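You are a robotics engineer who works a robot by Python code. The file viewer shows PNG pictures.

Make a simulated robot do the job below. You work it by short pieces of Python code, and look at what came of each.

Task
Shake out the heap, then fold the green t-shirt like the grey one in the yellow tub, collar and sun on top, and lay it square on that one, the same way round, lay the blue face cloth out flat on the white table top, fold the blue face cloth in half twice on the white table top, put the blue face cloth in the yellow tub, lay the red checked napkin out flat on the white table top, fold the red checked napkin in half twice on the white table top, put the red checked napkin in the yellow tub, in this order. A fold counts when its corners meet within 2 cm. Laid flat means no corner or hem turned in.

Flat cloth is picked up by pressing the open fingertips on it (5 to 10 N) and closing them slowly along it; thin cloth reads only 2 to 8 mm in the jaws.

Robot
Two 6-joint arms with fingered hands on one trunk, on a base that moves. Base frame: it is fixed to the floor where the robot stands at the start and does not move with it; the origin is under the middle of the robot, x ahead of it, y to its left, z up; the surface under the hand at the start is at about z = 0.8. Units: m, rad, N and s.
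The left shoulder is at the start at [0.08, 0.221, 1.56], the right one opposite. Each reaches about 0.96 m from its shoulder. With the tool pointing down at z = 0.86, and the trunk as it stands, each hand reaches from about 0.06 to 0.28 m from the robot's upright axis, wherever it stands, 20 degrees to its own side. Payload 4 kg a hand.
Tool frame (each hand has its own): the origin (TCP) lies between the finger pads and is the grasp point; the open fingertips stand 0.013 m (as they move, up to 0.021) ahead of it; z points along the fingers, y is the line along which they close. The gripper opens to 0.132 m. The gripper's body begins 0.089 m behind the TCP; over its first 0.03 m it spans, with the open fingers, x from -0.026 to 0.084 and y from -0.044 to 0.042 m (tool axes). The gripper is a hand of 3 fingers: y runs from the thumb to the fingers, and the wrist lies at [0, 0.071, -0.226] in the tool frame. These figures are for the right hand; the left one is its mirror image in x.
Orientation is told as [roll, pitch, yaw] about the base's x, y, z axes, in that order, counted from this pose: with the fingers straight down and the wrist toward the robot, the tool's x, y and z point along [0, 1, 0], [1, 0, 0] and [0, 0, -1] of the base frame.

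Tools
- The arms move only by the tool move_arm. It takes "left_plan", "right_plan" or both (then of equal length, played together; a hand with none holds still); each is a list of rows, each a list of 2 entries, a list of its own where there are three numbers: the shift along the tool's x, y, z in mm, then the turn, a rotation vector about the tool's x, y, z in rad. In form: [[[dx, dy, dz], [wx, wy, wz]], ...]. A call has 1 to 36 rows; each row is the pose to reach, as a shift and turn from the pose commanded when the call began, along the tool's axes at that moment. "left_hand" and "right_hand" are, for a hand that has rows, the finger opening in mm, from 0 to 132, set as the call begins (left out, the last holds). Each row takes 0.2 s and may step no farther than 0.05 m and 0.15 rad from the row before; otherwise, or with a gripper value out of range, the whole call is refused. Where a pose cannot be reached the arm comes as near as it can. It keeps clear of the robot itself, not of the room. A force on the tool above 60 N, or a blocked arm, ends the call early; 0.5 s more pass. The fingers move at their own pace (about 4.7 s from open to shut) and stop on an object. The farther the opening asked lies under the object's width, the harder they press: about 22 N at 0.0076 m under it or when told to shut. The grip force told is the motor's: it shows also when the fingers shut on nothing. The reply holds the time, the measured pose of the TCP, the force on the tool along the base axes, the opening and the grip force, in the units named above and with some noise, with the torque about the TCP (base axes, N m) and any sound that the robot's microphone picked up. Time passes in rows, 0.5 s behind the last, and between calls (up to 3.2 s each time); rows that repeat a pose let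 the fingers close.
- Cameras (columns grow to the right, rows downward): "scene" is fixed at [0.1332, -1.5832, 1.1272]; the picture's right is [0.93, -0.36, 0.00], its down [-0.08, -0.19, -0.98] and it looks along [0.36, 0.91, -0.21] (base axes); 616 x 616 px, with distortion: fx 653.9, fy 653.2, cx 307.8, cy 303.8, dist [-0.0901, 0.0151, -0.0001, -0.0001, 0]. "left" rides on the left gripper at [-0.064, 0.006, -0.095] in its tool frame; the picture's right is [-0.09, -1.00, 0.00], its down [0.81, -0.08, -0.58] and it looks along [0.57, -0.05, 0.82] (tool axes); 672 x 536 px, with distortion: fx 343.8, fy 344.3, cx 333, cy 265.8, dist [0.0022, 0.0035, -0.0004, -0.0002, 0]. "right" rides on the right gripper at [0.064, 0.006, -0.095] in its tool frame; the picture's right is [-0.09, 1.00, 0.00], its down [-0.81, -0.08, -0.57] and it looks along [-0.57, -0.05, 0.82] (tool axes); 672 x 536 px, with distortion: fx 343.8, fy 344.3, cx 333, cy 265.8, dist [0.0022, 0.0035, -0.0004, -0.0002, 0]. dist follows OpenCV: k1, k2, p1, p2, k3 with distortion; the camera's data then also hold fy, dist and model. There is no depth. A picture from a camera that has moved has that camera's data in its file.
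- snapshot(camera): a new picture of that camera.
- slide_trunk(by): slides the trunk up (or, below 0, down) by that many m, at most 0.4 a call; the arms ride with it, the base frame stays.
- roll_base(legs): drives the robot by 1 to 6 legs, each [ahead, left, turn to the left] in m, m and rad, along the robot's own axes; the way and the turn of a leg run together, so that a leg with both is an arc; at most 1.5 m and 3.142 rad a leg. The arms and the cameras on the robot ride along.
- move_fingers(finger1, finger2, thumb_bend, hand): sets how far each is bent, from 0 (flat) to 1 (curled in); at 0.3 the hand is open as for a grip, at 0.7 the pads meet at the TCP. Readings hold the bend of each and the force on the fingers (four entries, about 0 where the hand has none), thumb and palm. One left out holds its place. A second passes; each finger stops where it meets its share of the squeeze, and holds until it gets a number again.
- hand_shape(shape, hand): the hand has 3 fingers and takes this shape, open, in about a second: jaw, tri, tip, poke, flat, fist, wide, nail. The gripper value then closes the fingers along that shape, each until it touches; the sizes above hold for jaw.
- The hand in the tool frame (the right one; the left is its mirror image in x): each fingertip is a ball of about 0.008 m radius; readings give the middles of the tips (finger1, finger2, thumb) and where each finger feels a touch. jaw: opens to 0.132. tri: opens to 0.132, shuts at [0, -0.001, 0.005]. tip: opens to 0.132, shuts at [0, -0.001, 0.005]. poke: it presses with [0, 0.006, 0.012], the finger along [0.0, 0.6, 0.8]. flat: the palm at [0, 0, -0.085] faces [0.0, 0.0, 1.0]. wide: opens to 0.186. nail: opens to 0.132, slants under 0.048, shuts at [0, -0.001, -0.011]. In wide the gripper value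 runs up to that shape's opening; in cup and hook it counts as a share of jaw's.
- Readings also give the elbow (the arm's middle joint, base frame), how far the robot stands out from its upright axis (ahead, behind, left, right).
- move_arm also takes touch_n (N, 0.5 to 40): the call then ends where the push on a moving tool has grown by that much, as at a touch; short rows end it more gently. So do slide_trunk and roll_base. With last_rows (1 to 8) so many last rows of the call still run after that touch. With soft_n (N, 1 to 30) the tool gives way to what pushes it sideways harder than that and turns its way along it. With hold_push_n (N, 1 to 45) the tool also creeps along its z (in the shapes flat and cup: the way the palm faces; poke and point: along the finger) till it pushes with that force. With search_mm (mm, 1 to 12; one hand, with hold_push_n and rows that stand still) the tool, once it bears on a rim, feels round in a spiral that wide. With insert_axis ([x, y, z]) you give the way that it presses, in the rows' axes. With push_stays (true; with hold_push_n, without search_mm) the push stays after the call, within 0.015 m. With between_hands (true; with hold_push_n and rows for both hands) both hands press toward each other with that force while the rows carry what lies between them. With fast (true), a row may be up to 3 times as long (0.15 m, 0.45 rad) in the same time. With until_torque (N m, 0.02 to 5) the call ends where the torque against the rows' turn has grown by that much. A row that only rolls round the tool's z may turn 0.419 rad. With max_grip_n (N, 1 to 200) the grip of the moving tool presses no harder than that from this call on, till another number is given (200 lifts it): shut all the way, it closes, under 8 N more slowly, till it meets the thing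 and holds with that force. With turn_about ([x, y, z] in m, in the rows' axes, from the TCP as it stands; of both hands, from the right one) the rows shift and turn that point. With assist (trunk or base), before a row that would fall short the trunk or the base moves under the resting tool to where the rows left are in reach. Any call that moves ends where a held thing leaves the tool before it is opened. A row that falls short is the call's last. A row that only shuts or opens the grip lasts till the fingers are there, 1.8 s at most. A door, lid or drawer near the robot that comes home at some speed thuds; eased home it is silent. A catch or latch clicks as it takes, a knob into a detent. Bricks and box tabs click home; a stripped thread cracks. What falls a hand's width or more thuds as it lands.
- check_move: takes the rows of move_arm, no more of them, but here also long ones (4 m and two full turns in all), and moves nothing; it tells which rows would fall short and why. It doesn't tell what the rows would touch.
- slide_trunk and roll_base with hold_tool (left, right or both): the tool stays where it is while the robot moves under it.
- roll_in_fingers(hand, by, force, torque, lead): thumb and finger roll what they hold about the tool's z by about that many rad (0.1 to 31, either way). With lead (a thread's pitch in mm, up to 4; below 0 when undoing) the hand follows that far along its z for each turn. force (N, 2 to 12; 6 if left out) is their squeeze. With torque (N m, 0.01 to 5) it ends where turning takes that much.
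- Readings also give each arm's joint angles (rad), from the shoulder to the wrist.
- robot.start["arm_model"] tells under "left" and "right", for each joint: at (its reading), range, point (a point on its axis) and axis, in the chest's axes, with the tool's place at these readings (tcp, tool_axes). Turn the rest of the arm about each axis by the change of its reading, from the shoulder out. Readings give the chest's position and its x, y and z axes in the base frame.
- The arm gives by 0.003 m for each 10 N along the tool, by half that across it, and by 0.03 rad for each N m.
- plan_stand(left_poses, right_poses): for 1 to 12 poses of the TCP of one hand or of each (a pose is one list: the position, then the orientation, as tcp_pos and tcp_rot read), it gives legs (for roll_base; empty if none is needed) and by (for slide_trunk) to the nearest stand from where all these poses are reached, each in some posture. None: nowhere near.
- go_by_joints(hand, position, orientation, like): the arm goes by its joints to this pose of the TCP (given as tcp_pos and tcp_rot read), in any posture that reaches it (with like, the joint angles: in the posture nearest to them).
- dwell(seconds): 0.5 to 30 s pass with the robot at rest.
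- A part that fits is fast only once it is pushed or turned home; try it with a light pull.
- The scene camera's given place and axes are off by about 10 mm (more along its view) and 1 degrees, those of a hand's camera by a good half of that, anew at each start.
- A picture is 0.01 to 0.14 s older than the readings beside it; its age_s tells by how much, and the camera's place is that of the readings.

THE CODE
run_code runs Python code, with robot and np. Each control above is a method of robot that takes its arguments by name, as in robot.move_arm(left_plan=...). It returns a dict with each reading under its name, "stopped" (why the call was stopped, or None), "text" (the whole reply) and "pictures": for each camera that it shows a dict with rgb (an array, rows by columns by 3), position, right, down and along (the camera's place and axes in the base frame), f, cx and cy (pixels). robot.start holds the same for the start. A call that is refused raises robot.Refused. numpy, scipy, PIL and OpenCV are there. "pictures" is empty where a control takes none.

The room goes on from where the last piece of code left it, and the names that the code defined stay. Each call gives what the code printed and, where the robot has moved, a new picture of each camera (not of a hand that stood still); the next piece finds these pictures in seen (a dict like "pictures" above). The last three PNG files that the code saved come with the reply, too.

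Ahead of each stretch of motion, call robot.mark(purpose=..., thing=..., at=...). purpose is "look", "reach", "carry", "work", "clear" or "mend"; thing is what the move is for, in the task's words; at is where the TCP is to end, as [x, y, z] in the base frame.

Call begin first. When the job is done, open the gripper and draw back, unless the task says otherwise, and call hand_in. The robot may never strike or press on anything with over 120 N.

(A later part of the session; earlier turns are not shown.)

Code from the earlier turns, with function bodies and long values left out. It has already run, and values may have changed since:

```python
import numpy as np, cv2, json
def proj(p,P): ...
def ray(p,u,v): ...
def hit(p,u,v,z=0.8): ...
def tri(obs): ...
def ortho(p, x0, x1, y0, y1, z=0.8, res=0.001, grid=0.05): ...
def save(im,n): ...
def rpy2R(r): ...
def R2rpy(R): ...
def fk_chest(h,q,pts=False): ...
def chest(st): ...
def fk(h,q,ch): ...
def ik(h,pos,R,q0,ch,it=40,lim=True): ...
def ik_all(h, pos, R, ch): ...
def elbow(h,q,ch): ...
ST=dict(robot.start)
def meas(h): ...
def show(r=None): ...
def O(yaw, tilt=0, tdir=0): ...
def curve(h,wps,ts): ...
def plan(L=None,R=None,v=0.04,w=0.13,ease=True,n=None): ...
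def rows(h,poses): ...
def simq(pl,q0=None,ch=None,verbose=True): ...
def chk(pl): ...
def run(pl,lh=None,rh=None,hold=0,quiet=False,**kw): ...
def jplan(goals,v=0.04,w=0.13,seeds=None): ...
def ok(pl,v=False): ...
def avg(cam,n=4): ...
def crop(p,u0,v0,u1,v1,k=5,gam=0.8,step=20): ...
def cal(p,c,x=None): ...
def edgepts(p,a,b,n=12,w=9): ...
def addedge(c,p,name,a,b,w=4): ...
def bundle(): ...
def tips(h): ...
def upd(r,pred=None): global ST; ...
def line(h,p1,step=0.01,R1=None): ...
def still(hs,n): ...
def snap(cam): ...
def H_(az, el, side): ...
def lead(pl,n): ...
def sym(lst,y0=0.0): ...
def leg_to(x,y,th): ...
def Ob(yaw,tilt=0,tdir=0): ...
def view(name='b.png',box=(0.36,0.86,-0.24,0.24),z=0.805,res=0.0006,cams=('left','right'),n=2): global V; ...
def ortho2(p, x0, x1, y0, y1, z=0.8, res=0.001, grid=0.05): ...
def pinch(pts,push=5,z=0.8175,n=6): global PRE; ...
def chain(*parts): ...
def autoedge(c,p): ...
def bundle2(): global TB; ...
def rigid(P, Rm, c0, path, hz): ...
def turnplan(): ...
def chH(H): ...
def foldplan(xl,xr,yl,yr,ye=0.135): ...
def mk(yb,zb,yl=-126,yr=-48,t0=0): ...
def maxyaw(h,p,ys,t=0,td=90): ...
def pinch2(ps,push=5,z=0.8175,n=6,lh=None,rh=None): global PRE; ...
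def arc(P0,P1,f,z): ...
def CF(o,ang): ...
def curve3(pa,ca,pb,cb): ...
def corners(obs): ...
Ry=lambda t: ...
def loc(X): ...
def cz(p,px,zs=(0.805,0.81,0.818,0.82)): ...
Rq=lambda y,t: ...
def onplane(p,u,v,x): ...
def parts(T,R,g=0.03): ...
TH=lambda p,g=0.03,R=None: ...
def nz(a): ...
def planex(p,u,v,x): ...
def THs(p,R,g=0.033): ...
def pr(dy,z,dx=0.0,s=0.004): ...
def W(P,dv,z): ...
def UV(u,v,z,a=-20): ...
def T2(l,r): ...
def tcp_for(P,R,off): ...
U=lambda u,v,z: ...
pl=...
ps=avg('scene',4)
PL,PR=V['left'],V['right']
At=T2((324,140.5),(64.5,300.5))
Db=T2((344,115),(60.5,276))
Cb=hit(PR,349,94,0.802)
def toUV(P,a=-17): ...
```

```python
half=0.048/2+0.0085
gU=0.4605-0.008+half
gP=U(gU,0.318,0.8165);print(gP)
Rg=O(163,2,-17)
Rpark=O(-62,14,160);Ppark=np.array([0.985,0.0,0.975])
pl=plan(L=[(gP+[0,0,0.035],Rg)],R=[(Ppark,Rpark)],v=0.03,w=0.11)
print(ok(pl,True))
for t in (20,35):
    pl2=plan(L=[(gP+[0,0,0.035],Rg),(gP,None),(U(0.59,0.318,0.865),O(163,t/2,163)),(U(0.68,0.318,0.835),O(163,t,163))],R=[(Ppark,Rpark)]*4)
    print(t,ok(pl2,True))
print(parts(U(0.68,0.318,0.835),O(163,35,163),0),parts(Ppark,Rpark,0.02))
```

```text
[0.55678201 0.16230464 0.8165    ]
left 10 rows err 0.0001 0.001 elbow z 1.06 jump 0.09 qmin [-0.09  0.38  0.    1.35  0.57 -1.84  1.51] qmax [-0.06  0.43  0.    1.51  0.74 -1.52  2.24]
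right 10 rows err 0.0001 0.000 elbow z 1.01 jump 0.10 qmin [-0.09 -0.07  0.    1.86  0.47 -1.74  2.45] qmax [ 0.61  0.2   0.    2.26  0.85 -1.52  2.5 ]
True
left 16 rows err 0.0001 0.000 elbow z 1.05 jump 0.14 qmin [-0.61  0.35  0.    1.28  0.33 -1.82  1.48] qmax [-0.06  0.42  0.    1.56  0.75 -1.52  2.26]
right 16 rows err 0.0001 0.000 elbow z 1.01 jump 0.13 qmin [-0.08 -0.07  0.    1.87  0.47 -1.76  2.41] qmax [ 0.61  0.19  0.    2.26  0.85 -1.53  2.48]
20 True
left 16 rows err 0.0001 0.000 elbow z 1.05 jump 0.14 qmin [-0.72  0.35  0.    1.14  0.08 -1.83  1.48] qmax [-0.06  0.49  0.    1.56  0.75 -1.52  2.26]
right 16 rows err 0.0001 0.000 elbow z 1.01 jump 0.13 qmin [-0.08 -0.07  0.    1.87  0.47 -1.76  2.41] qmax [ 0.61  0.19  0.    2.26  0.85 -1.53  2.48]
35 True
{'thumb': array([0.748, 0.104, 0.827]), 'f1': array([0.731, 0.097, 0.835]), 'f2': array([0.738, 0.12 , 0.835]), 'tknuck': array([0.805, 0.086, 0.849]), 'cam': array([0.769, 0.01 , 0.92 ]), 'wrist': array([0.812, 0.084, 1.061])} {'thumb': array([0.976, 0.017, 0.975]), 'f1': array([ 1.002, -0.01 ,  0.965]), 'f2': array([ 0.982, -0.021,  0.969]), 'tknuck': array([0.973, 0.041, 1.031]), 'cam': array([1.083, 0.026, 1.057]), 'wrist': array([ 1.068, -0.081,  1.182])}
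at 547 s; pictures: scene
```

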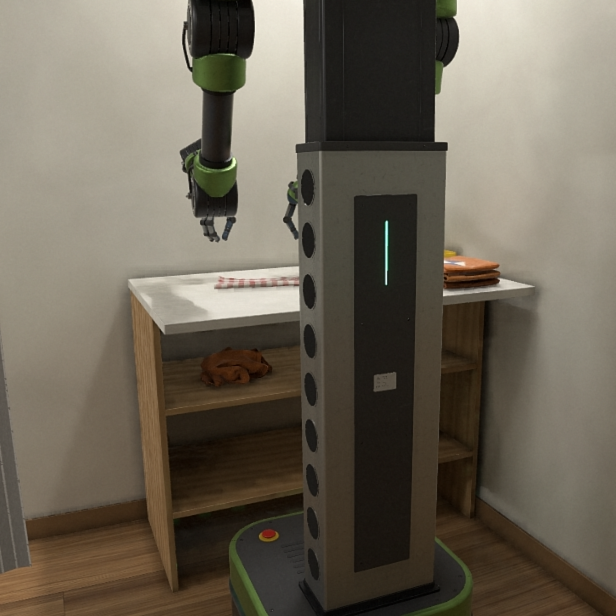

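```python
Rpark=O(-72,22,165);Ppark=np.array([0.975,0.03,0.97])
robot.mark(purpose='reach',thing='red checked napkin',at=gP.tolist())
pl=plan(L=[(gP+[0,0,0.035],Rg)],R=[(Ppark,Rpark)],v=0.03,w=0.11)
assert ok(pl,True)
run(pl,lh=48,quiet=True)
view(box=(0.48,0.68,0.06,0.26),z=0.804,res=0.00025,n=4,cams=('left',))
```

```text
left 10 rows err 0.0001 0.001 elbow z 1.06 jump 0.09 qmin [-0.09  0.38  0.    1.35  0.57 -1.84  1.51] qmax [-0.06  0.43  0.    1.51  0.74 -1.52  2.24]
right 10 rows err 0.0001 0.000 elbow z 1.01 jump 0.10 qmin [-0.09 -0.04  0.    1.86  0.47 -1.62  2.5 ] qmax [ 0.59  0.2   0.    2.17  0.86 -1.52  2.64]
at 549 s; pictures: scene, right, left, b.png
```

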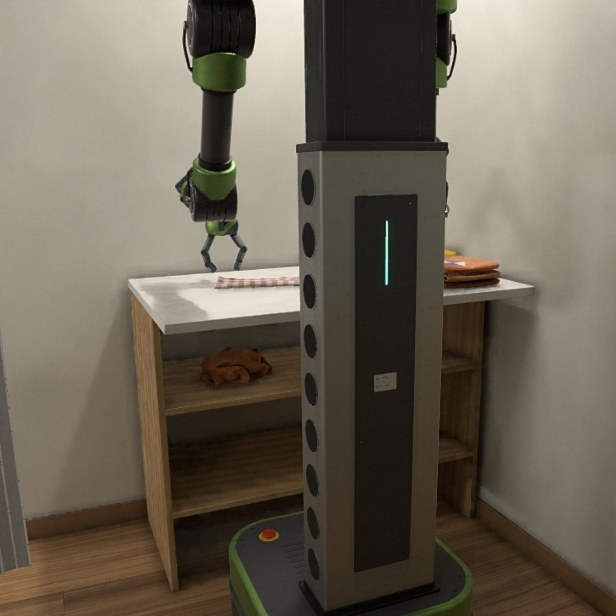

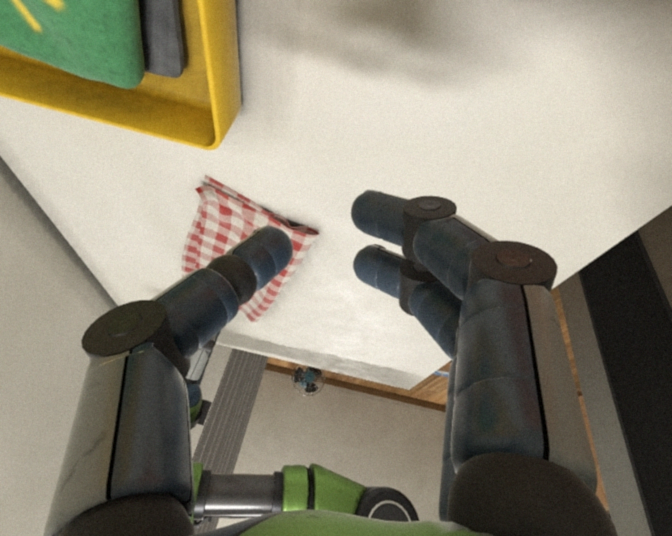

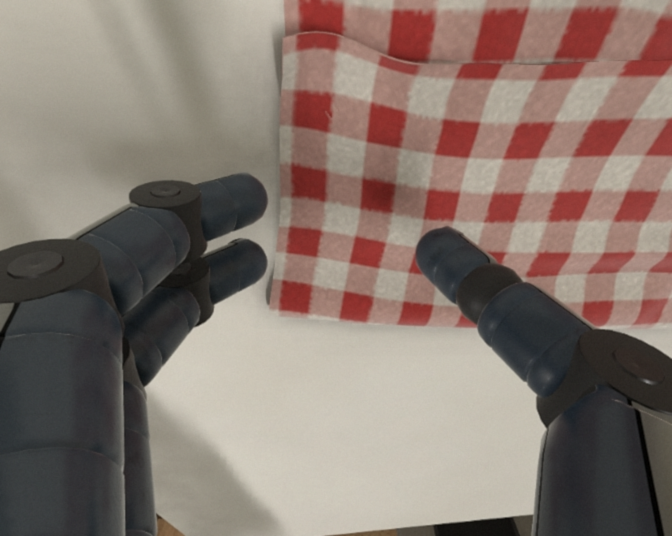

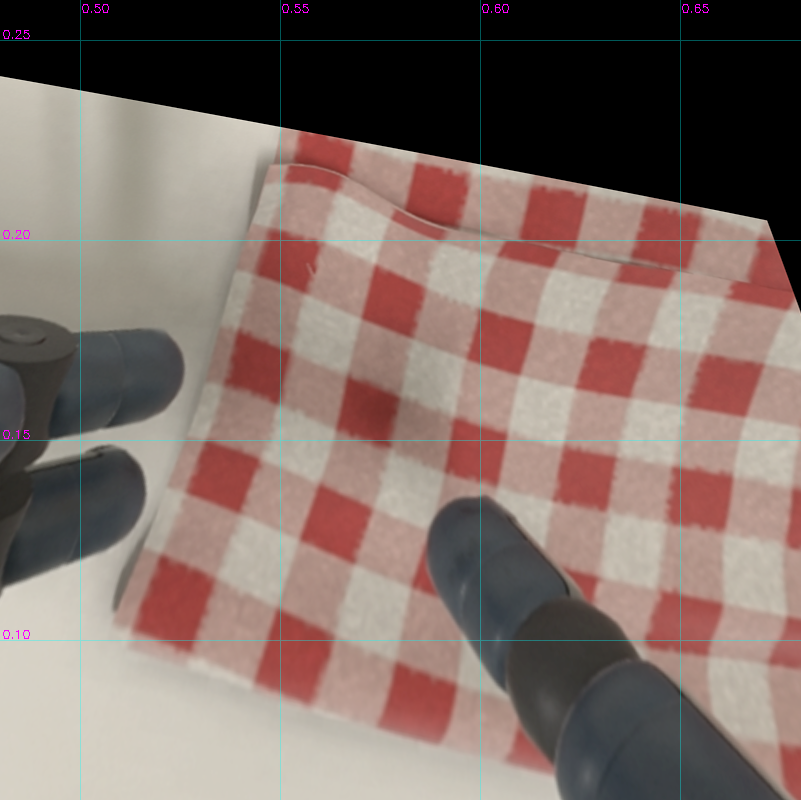

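```python
pinch2({'left':(gP[:2],Rg)},push=7,z=0.8155,n=10)
print(ST['left_fingertips'])
pc=snap('left')
save(np.hstack([crop(PRE['left'],230,60,480,330,k=3,gam=0.7,step=20),crop(pc,230,60,480,330,k=3,gam=0.7,step=20)]),'a.png')
ps=avg('scene',4)
save(crop(ps,190,245,310,305,k=10,gam=0.9,step=10),'b.png')
```

```text
t 551.2 stopped: None base [0.6646, -0.412, 1.569] H 1.3903
  left [0.5567, 0.1628, 0.8151] [ -0.4   1.7 163. ] F [-1.3, -0.3, 7.3] gap 0.0484 gf 0.1 [3.1, 3.5, 0.0, 0.0, 0.0, 0.1] q [-0.07  0.37  0.    1.27  0.72 -1.76  1.44]
  right [0.9752, 0.0289, 0.9691] [-18.9  12.2 -73.9] F [-0.1, -0.4, 0.0] gap 0.0227 gf 0.0 [0.1, 0.0, 0.0, 0.1, 0.1, 0.1] q [ 0.61 -0.05  0.    2.18  0.87 -1.62  2.63]
t 556.0 stopped: None base [0.6646, -0.412, 1.569] H 1.3902
  left [0.5574, 0.1631, 0.8156] [ -0.5   2.  163. ] F [-0.3, 0.0, 6.6] gap 0.0 gf 22.6 [0.8, 0.1, 0.1, 0.1, 0.0, 0.0] q [-0.06  0.37  0.    1.27  0.73 -1.76  1.44]
  right [0.9754, 0.0293, 0.9689] [-18.9  12.1 -73.9] F [-0.4, -0.6, 0.1] gap 0.0227 gf 0.1 [0.0, 0.0, 0.0, 0.0, 0.0, 0.0] q [ 0.61 -0.05  0.    2.18  0.87 -1.62  2.63]
[[-0.0114, 0.0091, 0.0055], [0.0121, 0.0099, 0.001], [-0.0001, -0.0024, 0.0031]]
at 556 s; pictures: scene, left, a.png, b.png
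```

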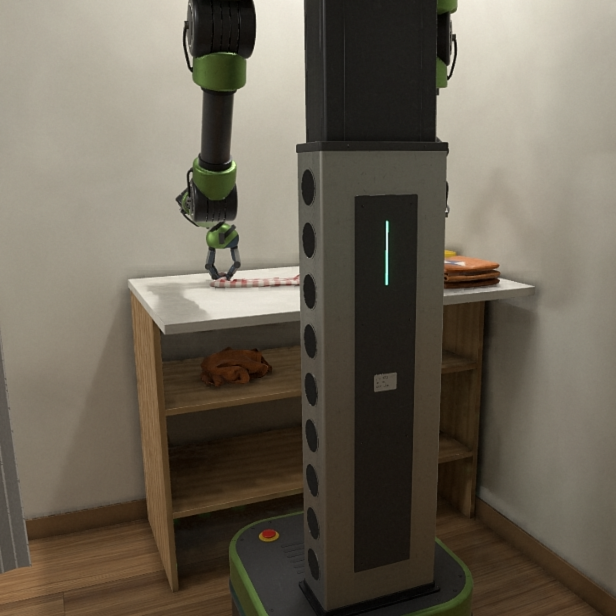

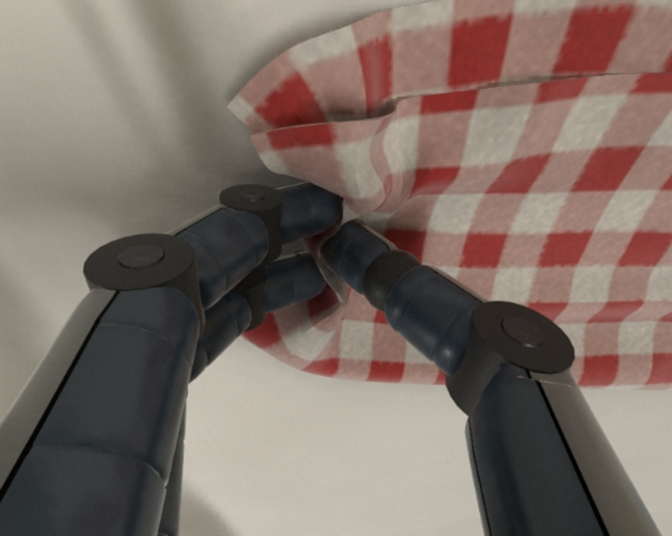

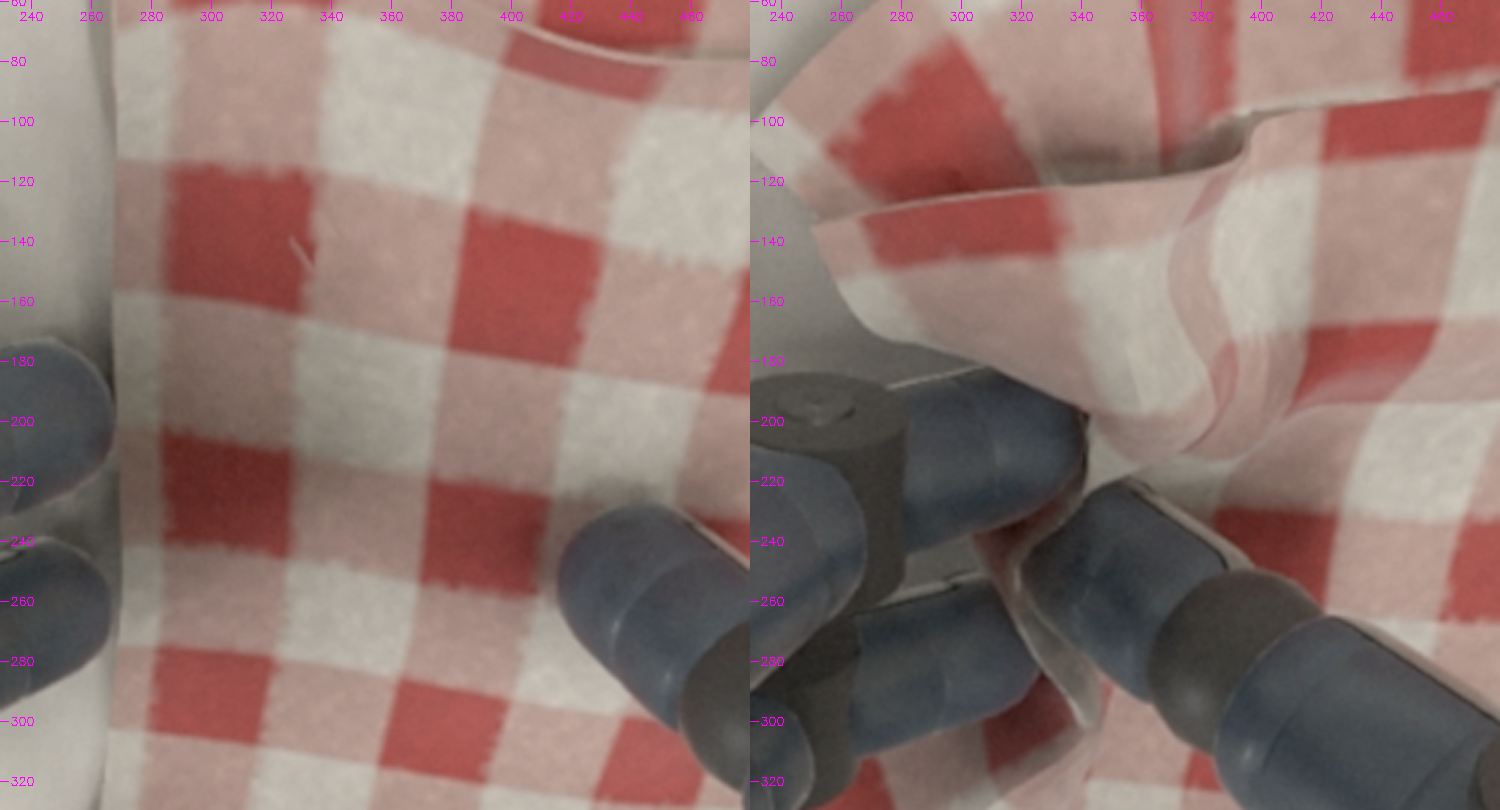

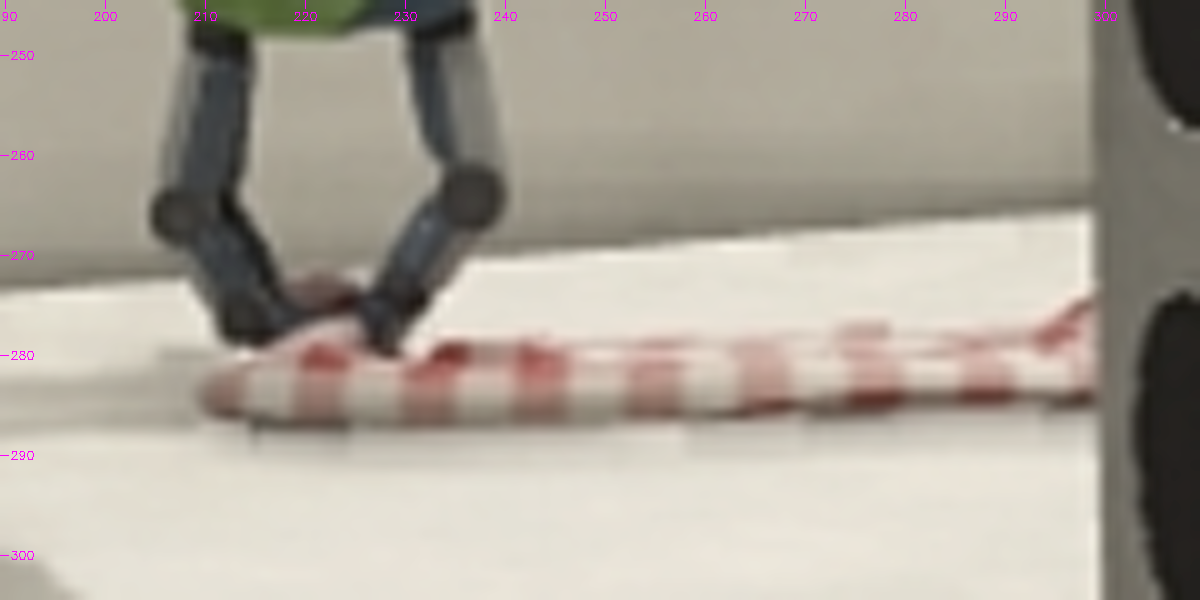

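```python
robot.mark(purpose='work',thing='red checked napkin',at=U(0.545,0.318,0.868).tolist())
pl=plan(L=[(U(0.492,0.318,0.838),O(163)),(U(0.515,0.318,0.860),O(163,5,163)),(U(0.548,0.318,0.870),O(163,12,163))],v=0.013)
assert ok(pl,True)
run(pl)
view(box=(0.46,0.84,0.0,0.28),z=0.804,res=0.0006,n=4)
ps=avg('scene',4)
save(crop(ps,190,235,310,305,k=10,gam=0.9,step=10),'a.png')
```

```text
left 9 rows err 0.0001 0.000 elbow z 1.05 jump 0.04 qmin [-0.29  0.36  0.    1.26  0.5  -1.82  1.44] qmax [-0.07  0.38  0.    1.48  0.72 -1.77  1.7 ]
t 558.8 stopped: None base [0.6646, -0.412, 1.569] H 1.3902
  left [0.6171, 0.1435, 0.867] [  0.2 -11.8 163. ] F [-0.9, 0.6, 0.3] gap 0.0 gf 21.9 [0.1, 0.0, 0.0, 0.1, 0.0, 0.0] q [-0.3   0.34  0.    1.49  0.51 -1.8   1.7 ]
  right [0.9755, 0.0295, 0.9688] [-18.9  12.1 -73.9] F [-0.1, -0.8, -0.1] gap 0.0227 gf 0.0 [0.0, 0.0, 0.0, 0.1, 0.0, 0.0] q [ 0.61 -0.05  0.    2.18  0.87 -1.62  2.63]
at 559 s; pictures: scene, left, b.png, a.png
```

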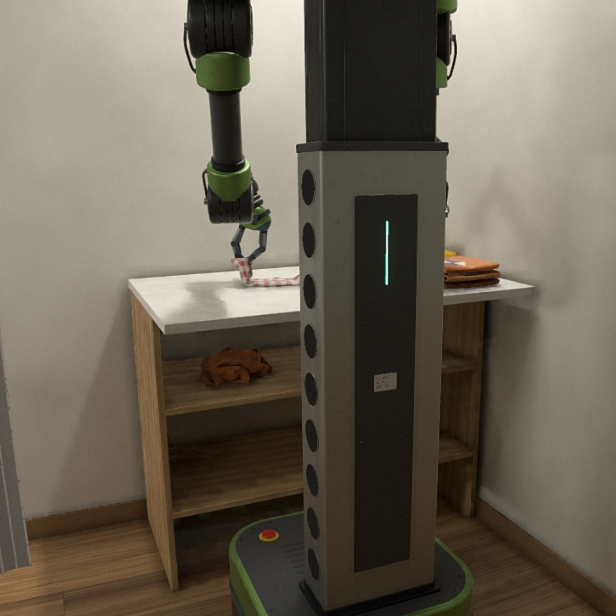

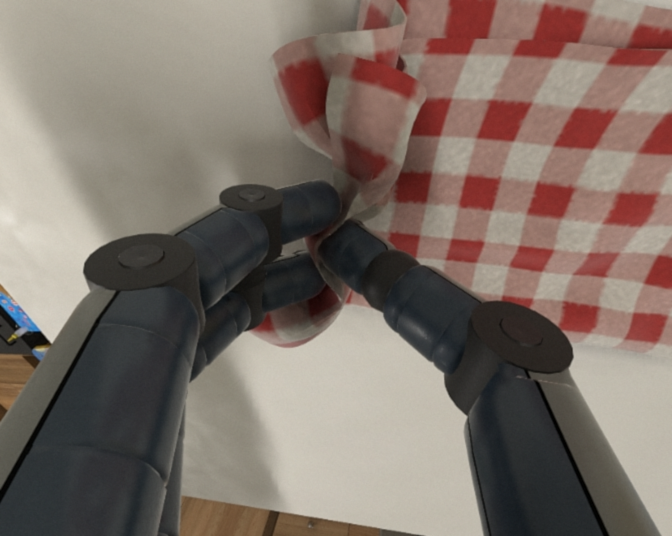

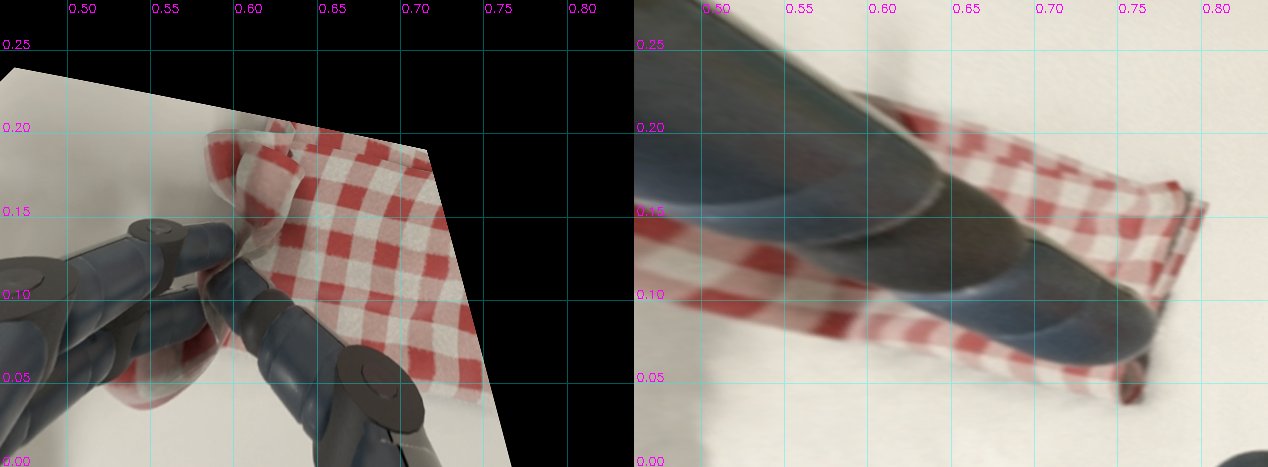

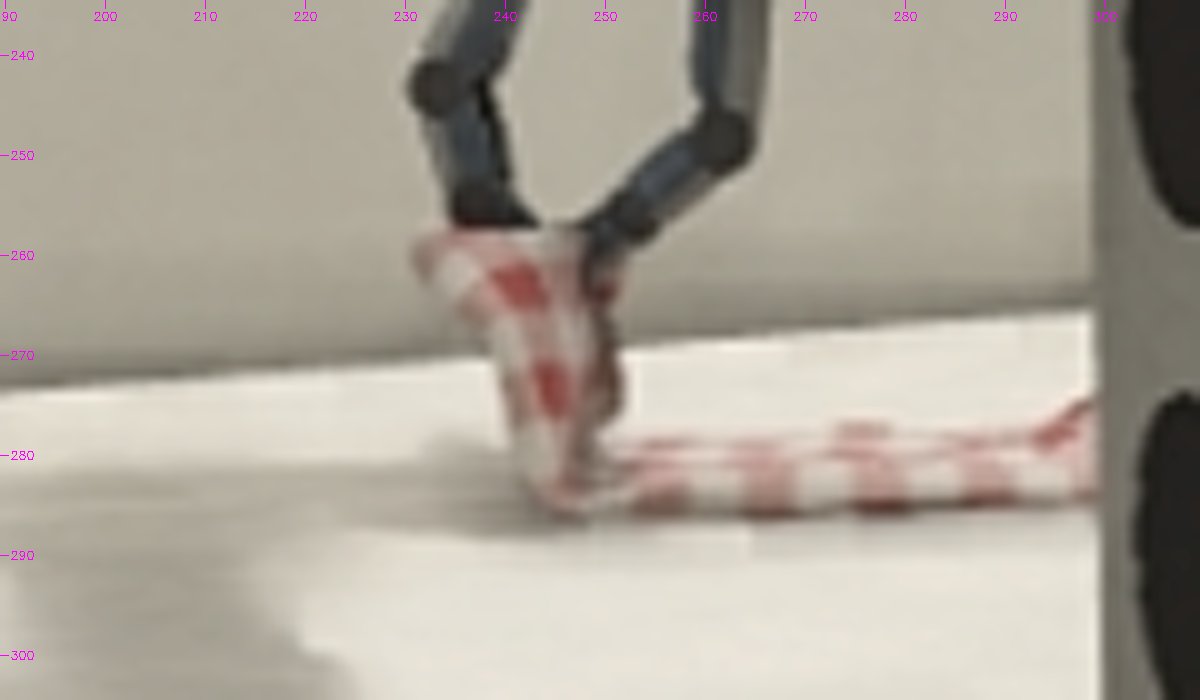

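```python
robot.mark(purpose='work',thing='red checked napkin',at=U(0.62,0.316,0.88).tolist())
pl=plan(L=[(U(0.575,0.317,0.892),O(163,17,163)),(U(0.620,0.316,0.882),O(163,24,163))],v=0.013)
assert ok(pl,True)
run(pl)
view(box=(0.46,0.84,0.0,0.28),z=0.804,res=0.0006,n=4)
ps=avg('scene',4)
save(crop(ps,200,235,310,300,k=11,gam=0.9,step=10),'a.png')
```

```text
left 9 rows err 0.0001 0.001 elbow z 1.05 jump 0.04 qmin [-0.53  0.36  0.    1.45  0.28 -1.83  1.71] qmax [-0.3   0.4   0.    1.52  0.5  -1.77  1.87]
t 561.1 stopped: None base [0.6646, -0.412, 1.569] H 1.3902
  left [0.6848, 0.1211, 0.8815] [  0.2 -23.8 163. ] F [-0.6, -0.1, 0.6] gap 0.0 gf 22.2 [0.0, 0.0, 0.0, 0.0, 0.1, 0.0] q [-0.53  0.39  0.    1.47  0.28 -1.78  1.88]
  right [0.9758, 0.0296, 0.9687] [-18.9  12.1 -73.9] F [-0.3, -0.9, 0.5] gap 0.0227 gf 0.0 [0.1, 0.1, 0.0, 0.0, 0.0, 0.0] q [ 0.61 -0.05  0.    2.18  0.87 -1.62  2.63]
at 562 s; pictures: scene, left, b.png, a.png
```

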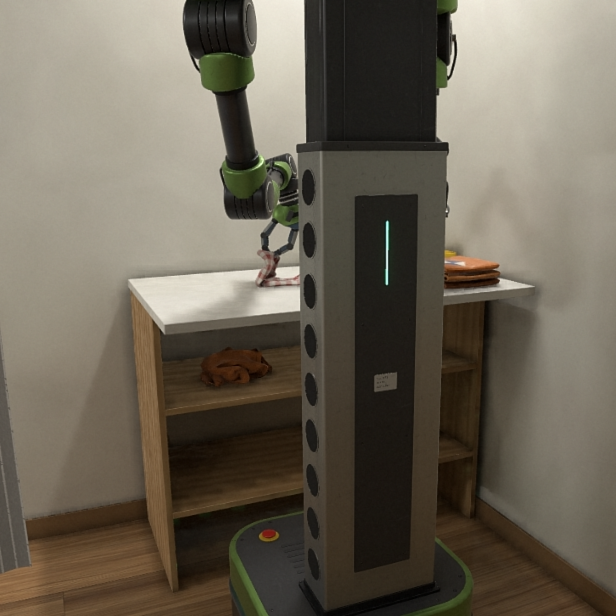

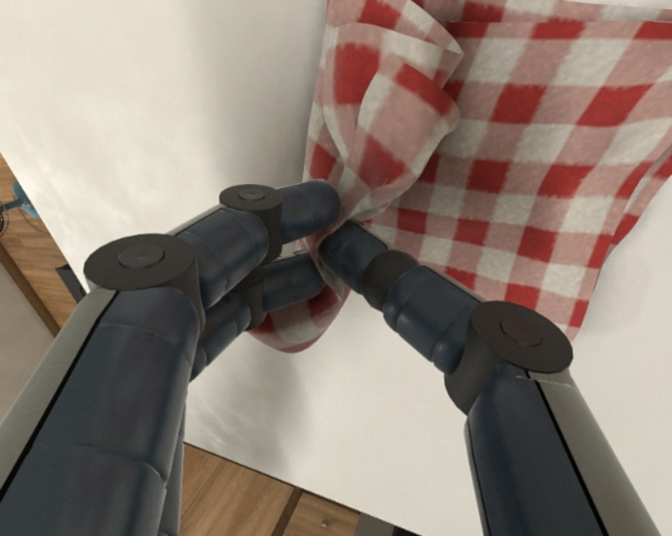

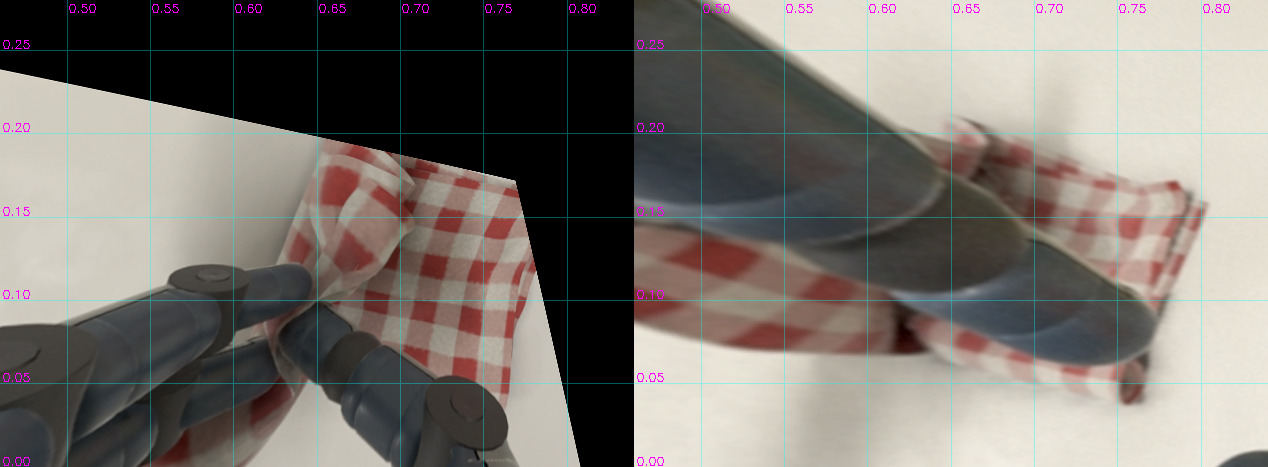

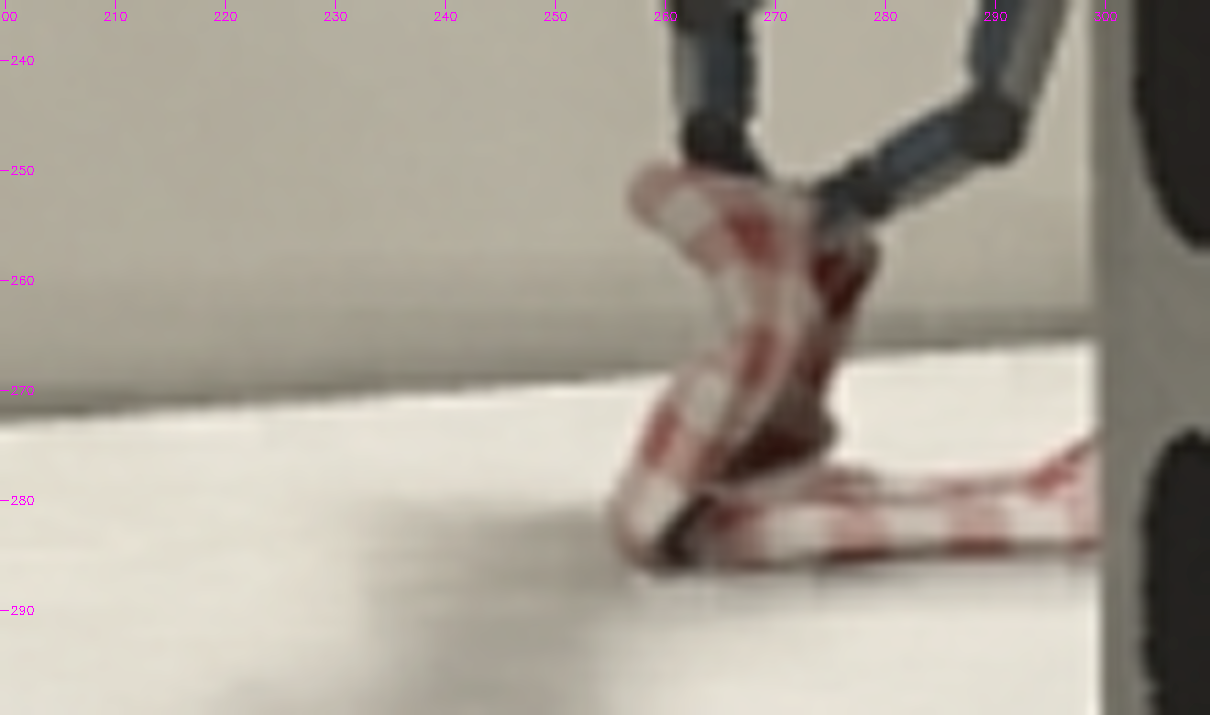

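```python
robot.mark(purpose='work',thing='red checked napkin',at=U(0.668,0.318,0.846).tolist())
pl=plan(L=[(U(0.648,0.317,0.866),O(163,37,163)),(U(0.668,0.318,0.846),O(163,50,163))],v=0.012,w=0.08)
assert ok(pl,True)
run(pl)
view(box=(0.54,0.86,0.0,0.26),z=0.804,res=0.0005,n=4)
ps=avg('scene',4)
save(crop(ps,230,240,310,300,k=14,gam=0.9,step=10),'a.png')
```

```text
left 8 rows err 0.0000 0.000 elbow z 1.06 jump 0.09 qmin [-0.78  0.4   0.    0.97 -0.15 -1.77  1.88] qmax [-0.55  0.57  0.    1.43  0.25 -1.62  2.06]
t 564.1 stopped: None base [0.6646, -0.412, 1.569] H 1.3902
  left [0.7313, 0.1082, 0.8457] [ -0.4 -50.3 162.8] F [-0.9, -0.4, 0.6] gap 0.0 gf 22.3 [0.0, 0.1, 0.0, 0.0, 0.0, 0.1] q [-0.79  0.55  0.    1.   -0.16 -1.63  2.06]
  right [0.9758, 0.0295, 0.9687] [-18.9  12.1 -73.9] F [-0.1, -0.7, -0.2] gap 0.0227 gf 0.1 [0.0, 0.0, 0.0, 0.0, 0.0, 0.1] q [ 0.6  -0.05  0.    2.18  0.87 -1.62  2.63]
at 564 s; pictures: scene, left, b.png, a.png
```

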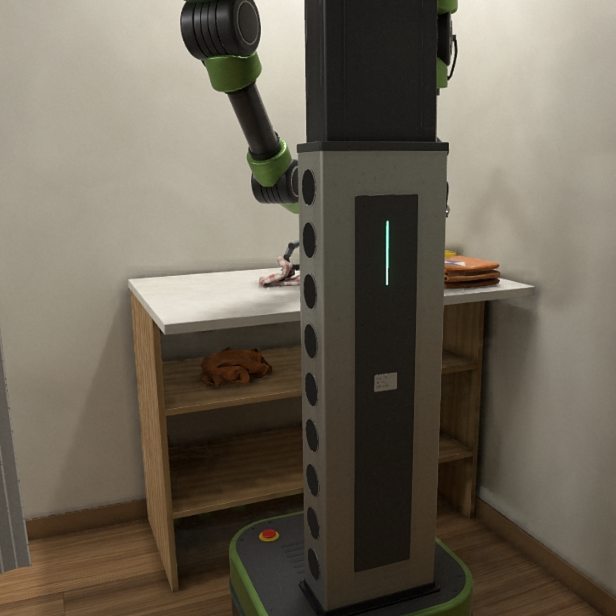

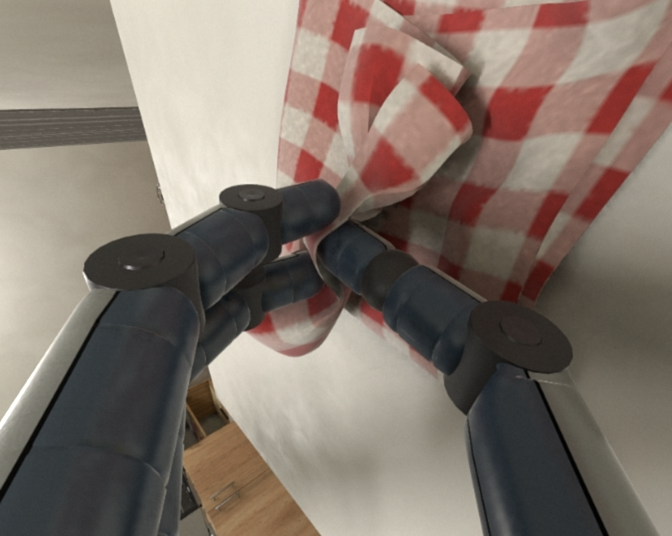

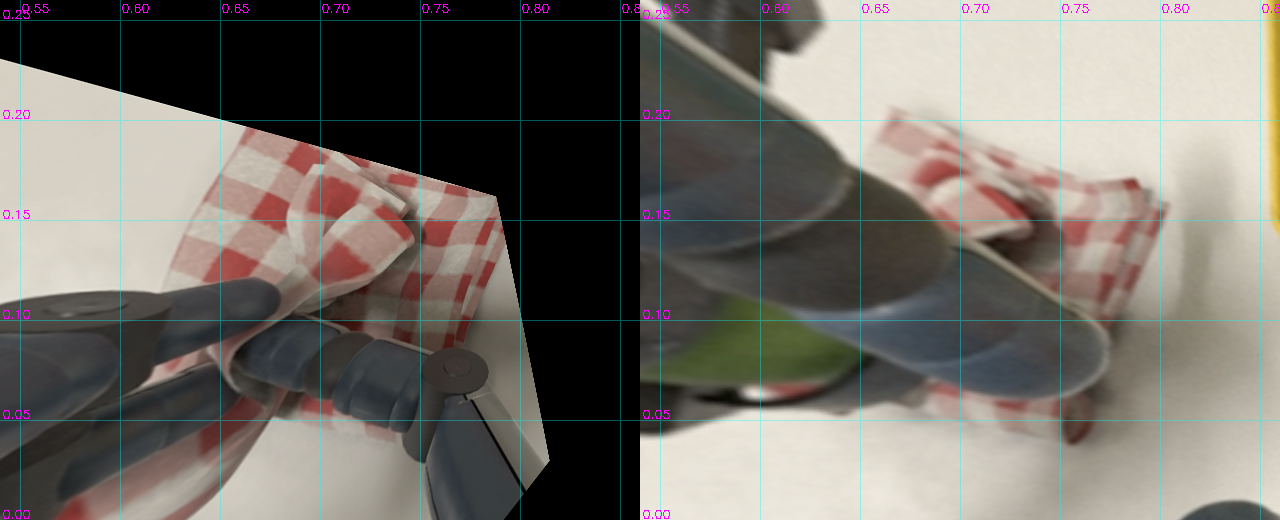

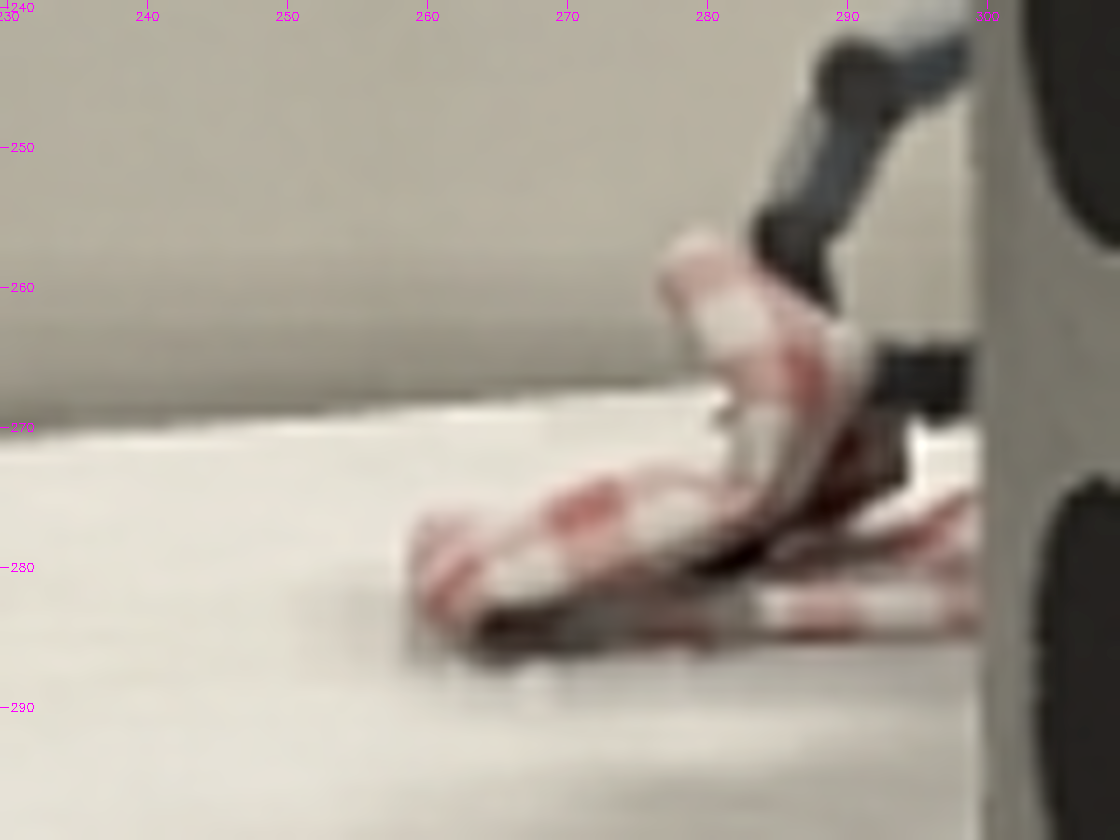

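```python
pl=plan(L=[(U(0.675,0.319,0.843),O(163,52,163))],n=3)
assert ok(pl)
run(pl,quiet=True)
robot.mark(purpose='clear',thing='red checked napkin',at=U(0.67,0.33,0.93).tolist())
pl=chain(lambda:still(['left'],2),
 lambda:plan(L=[(U(0.700,0.321,0.848),O(163,45,163)),(U(0.725,0.323,0.872),O(163,32,163)),(U(0.675,0.335,0.93),O(165,0,163))],v=0.016,w=0.1))
assert ok(pl,True)
run(pl,lh=22)
view(box=(0.58,0.86,0.0,0.26),z=0.81,res=0.0004,n=6)
ps=avg('scene',4)
save(crop(ps,230,250,310,300,k=14,gam=0.9,step=10),'a.png')
```

```text
left 14 rows err 0.0001 0.000 elbow z 1.07 jump 0.10 qmin [-0.8   0.44  0.    0.89 -0.18 -1.74  1.95] qmax [-0.44  0.6   0.    1.5   0.7  -1.59  2.08]
t 569.5 stopped: None base [0.6646, -0.412, 1.569] H 1.3902
  left [0.7444, 0.1224, 0.9303] [  0.   -0.4 165.4] F [0.1, -0.3, 0.2] gap 0.0232 gf 0.0 [0.1, 0.0, 0.0, 0.1, 0.0, 0.1] q [-0.45  0.43  0.    1.52  0.69 -1.74  1.97]
  right [0.9758, 0.0295, 0.9687] [-18.9  12.1 -73.9] F [0.0, -0.7, 0.2] gap 0.0227 gf 0.1 [0.0, 0.1, 0.0, 0.0, 0.0, 0.1] q [ 0.61 -0.05  0.    2.18  0.87 -1.62  2.63]
at 569 s; pictures: scene, left, b.png, a.png
```

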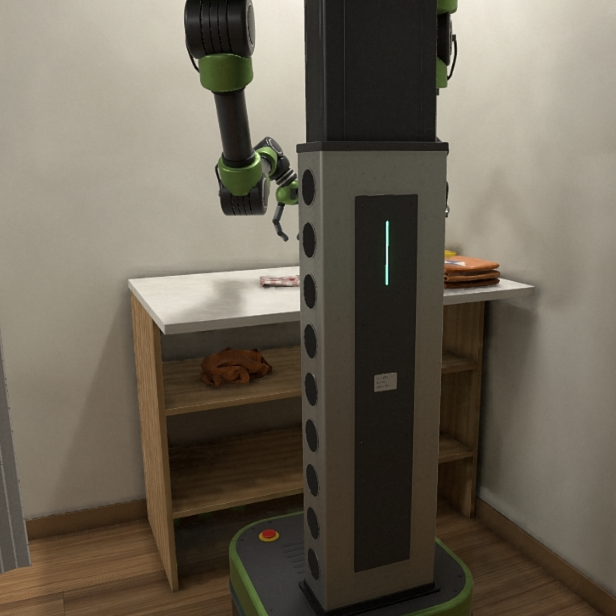

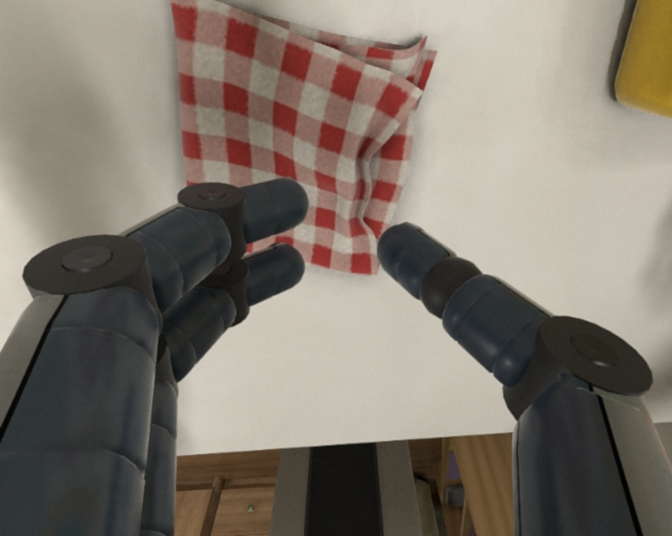

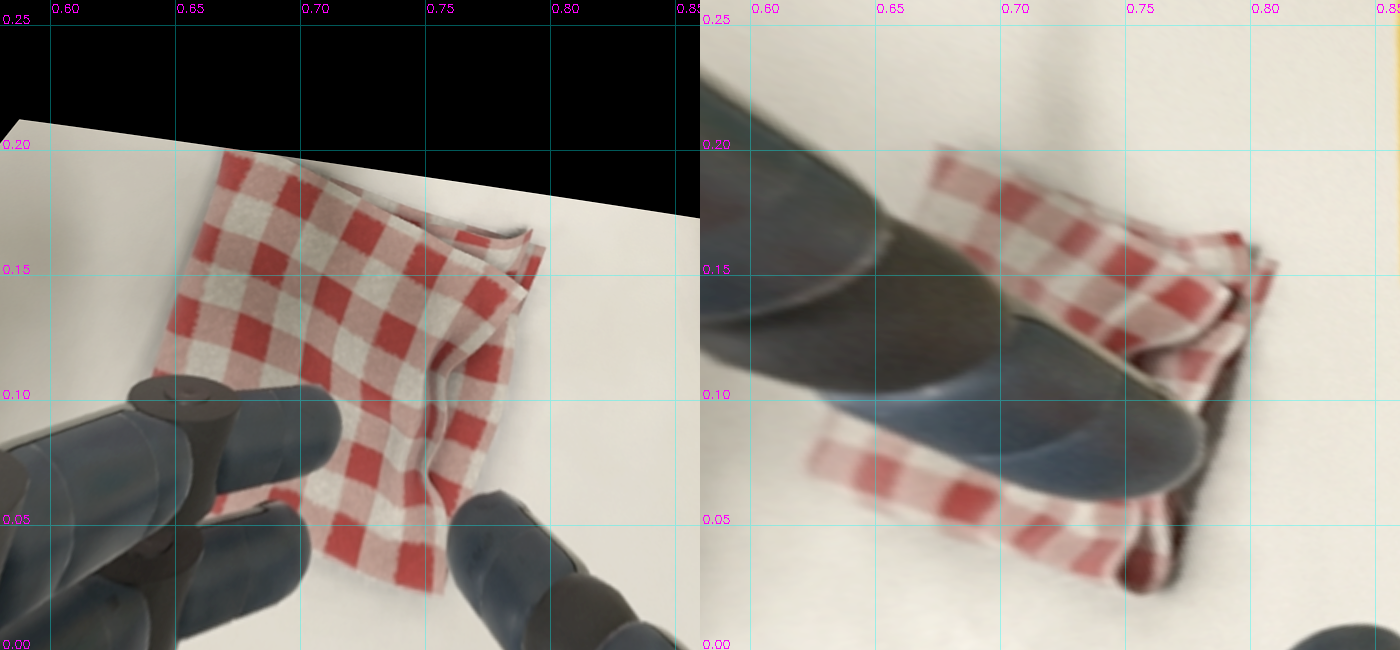

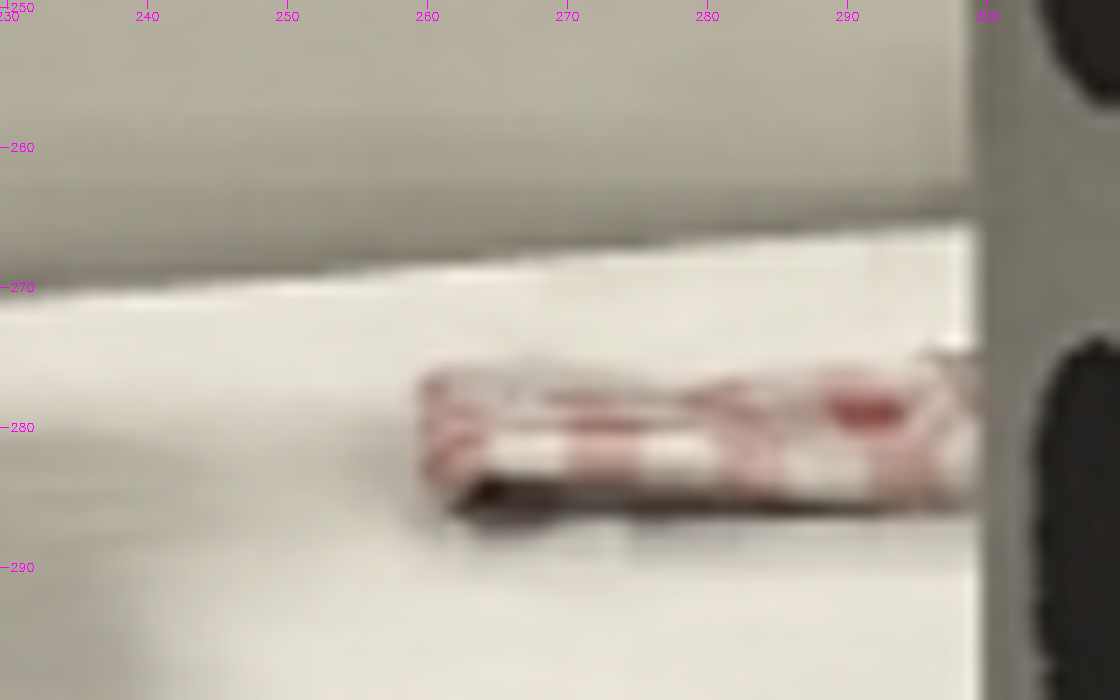

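```python
PL=cal(avg('left',10),'left');PR=cal(avg('right',16),'right')
save(crop(PL,320,20,450,200,k=6,gam=0.75,step=10),'a.png')
save(crop(PR,170,160,330,270,k=8,gam=1.0,step=10),'b.png')
```

```text
at 569 s; pictures: a.png, b.png
```

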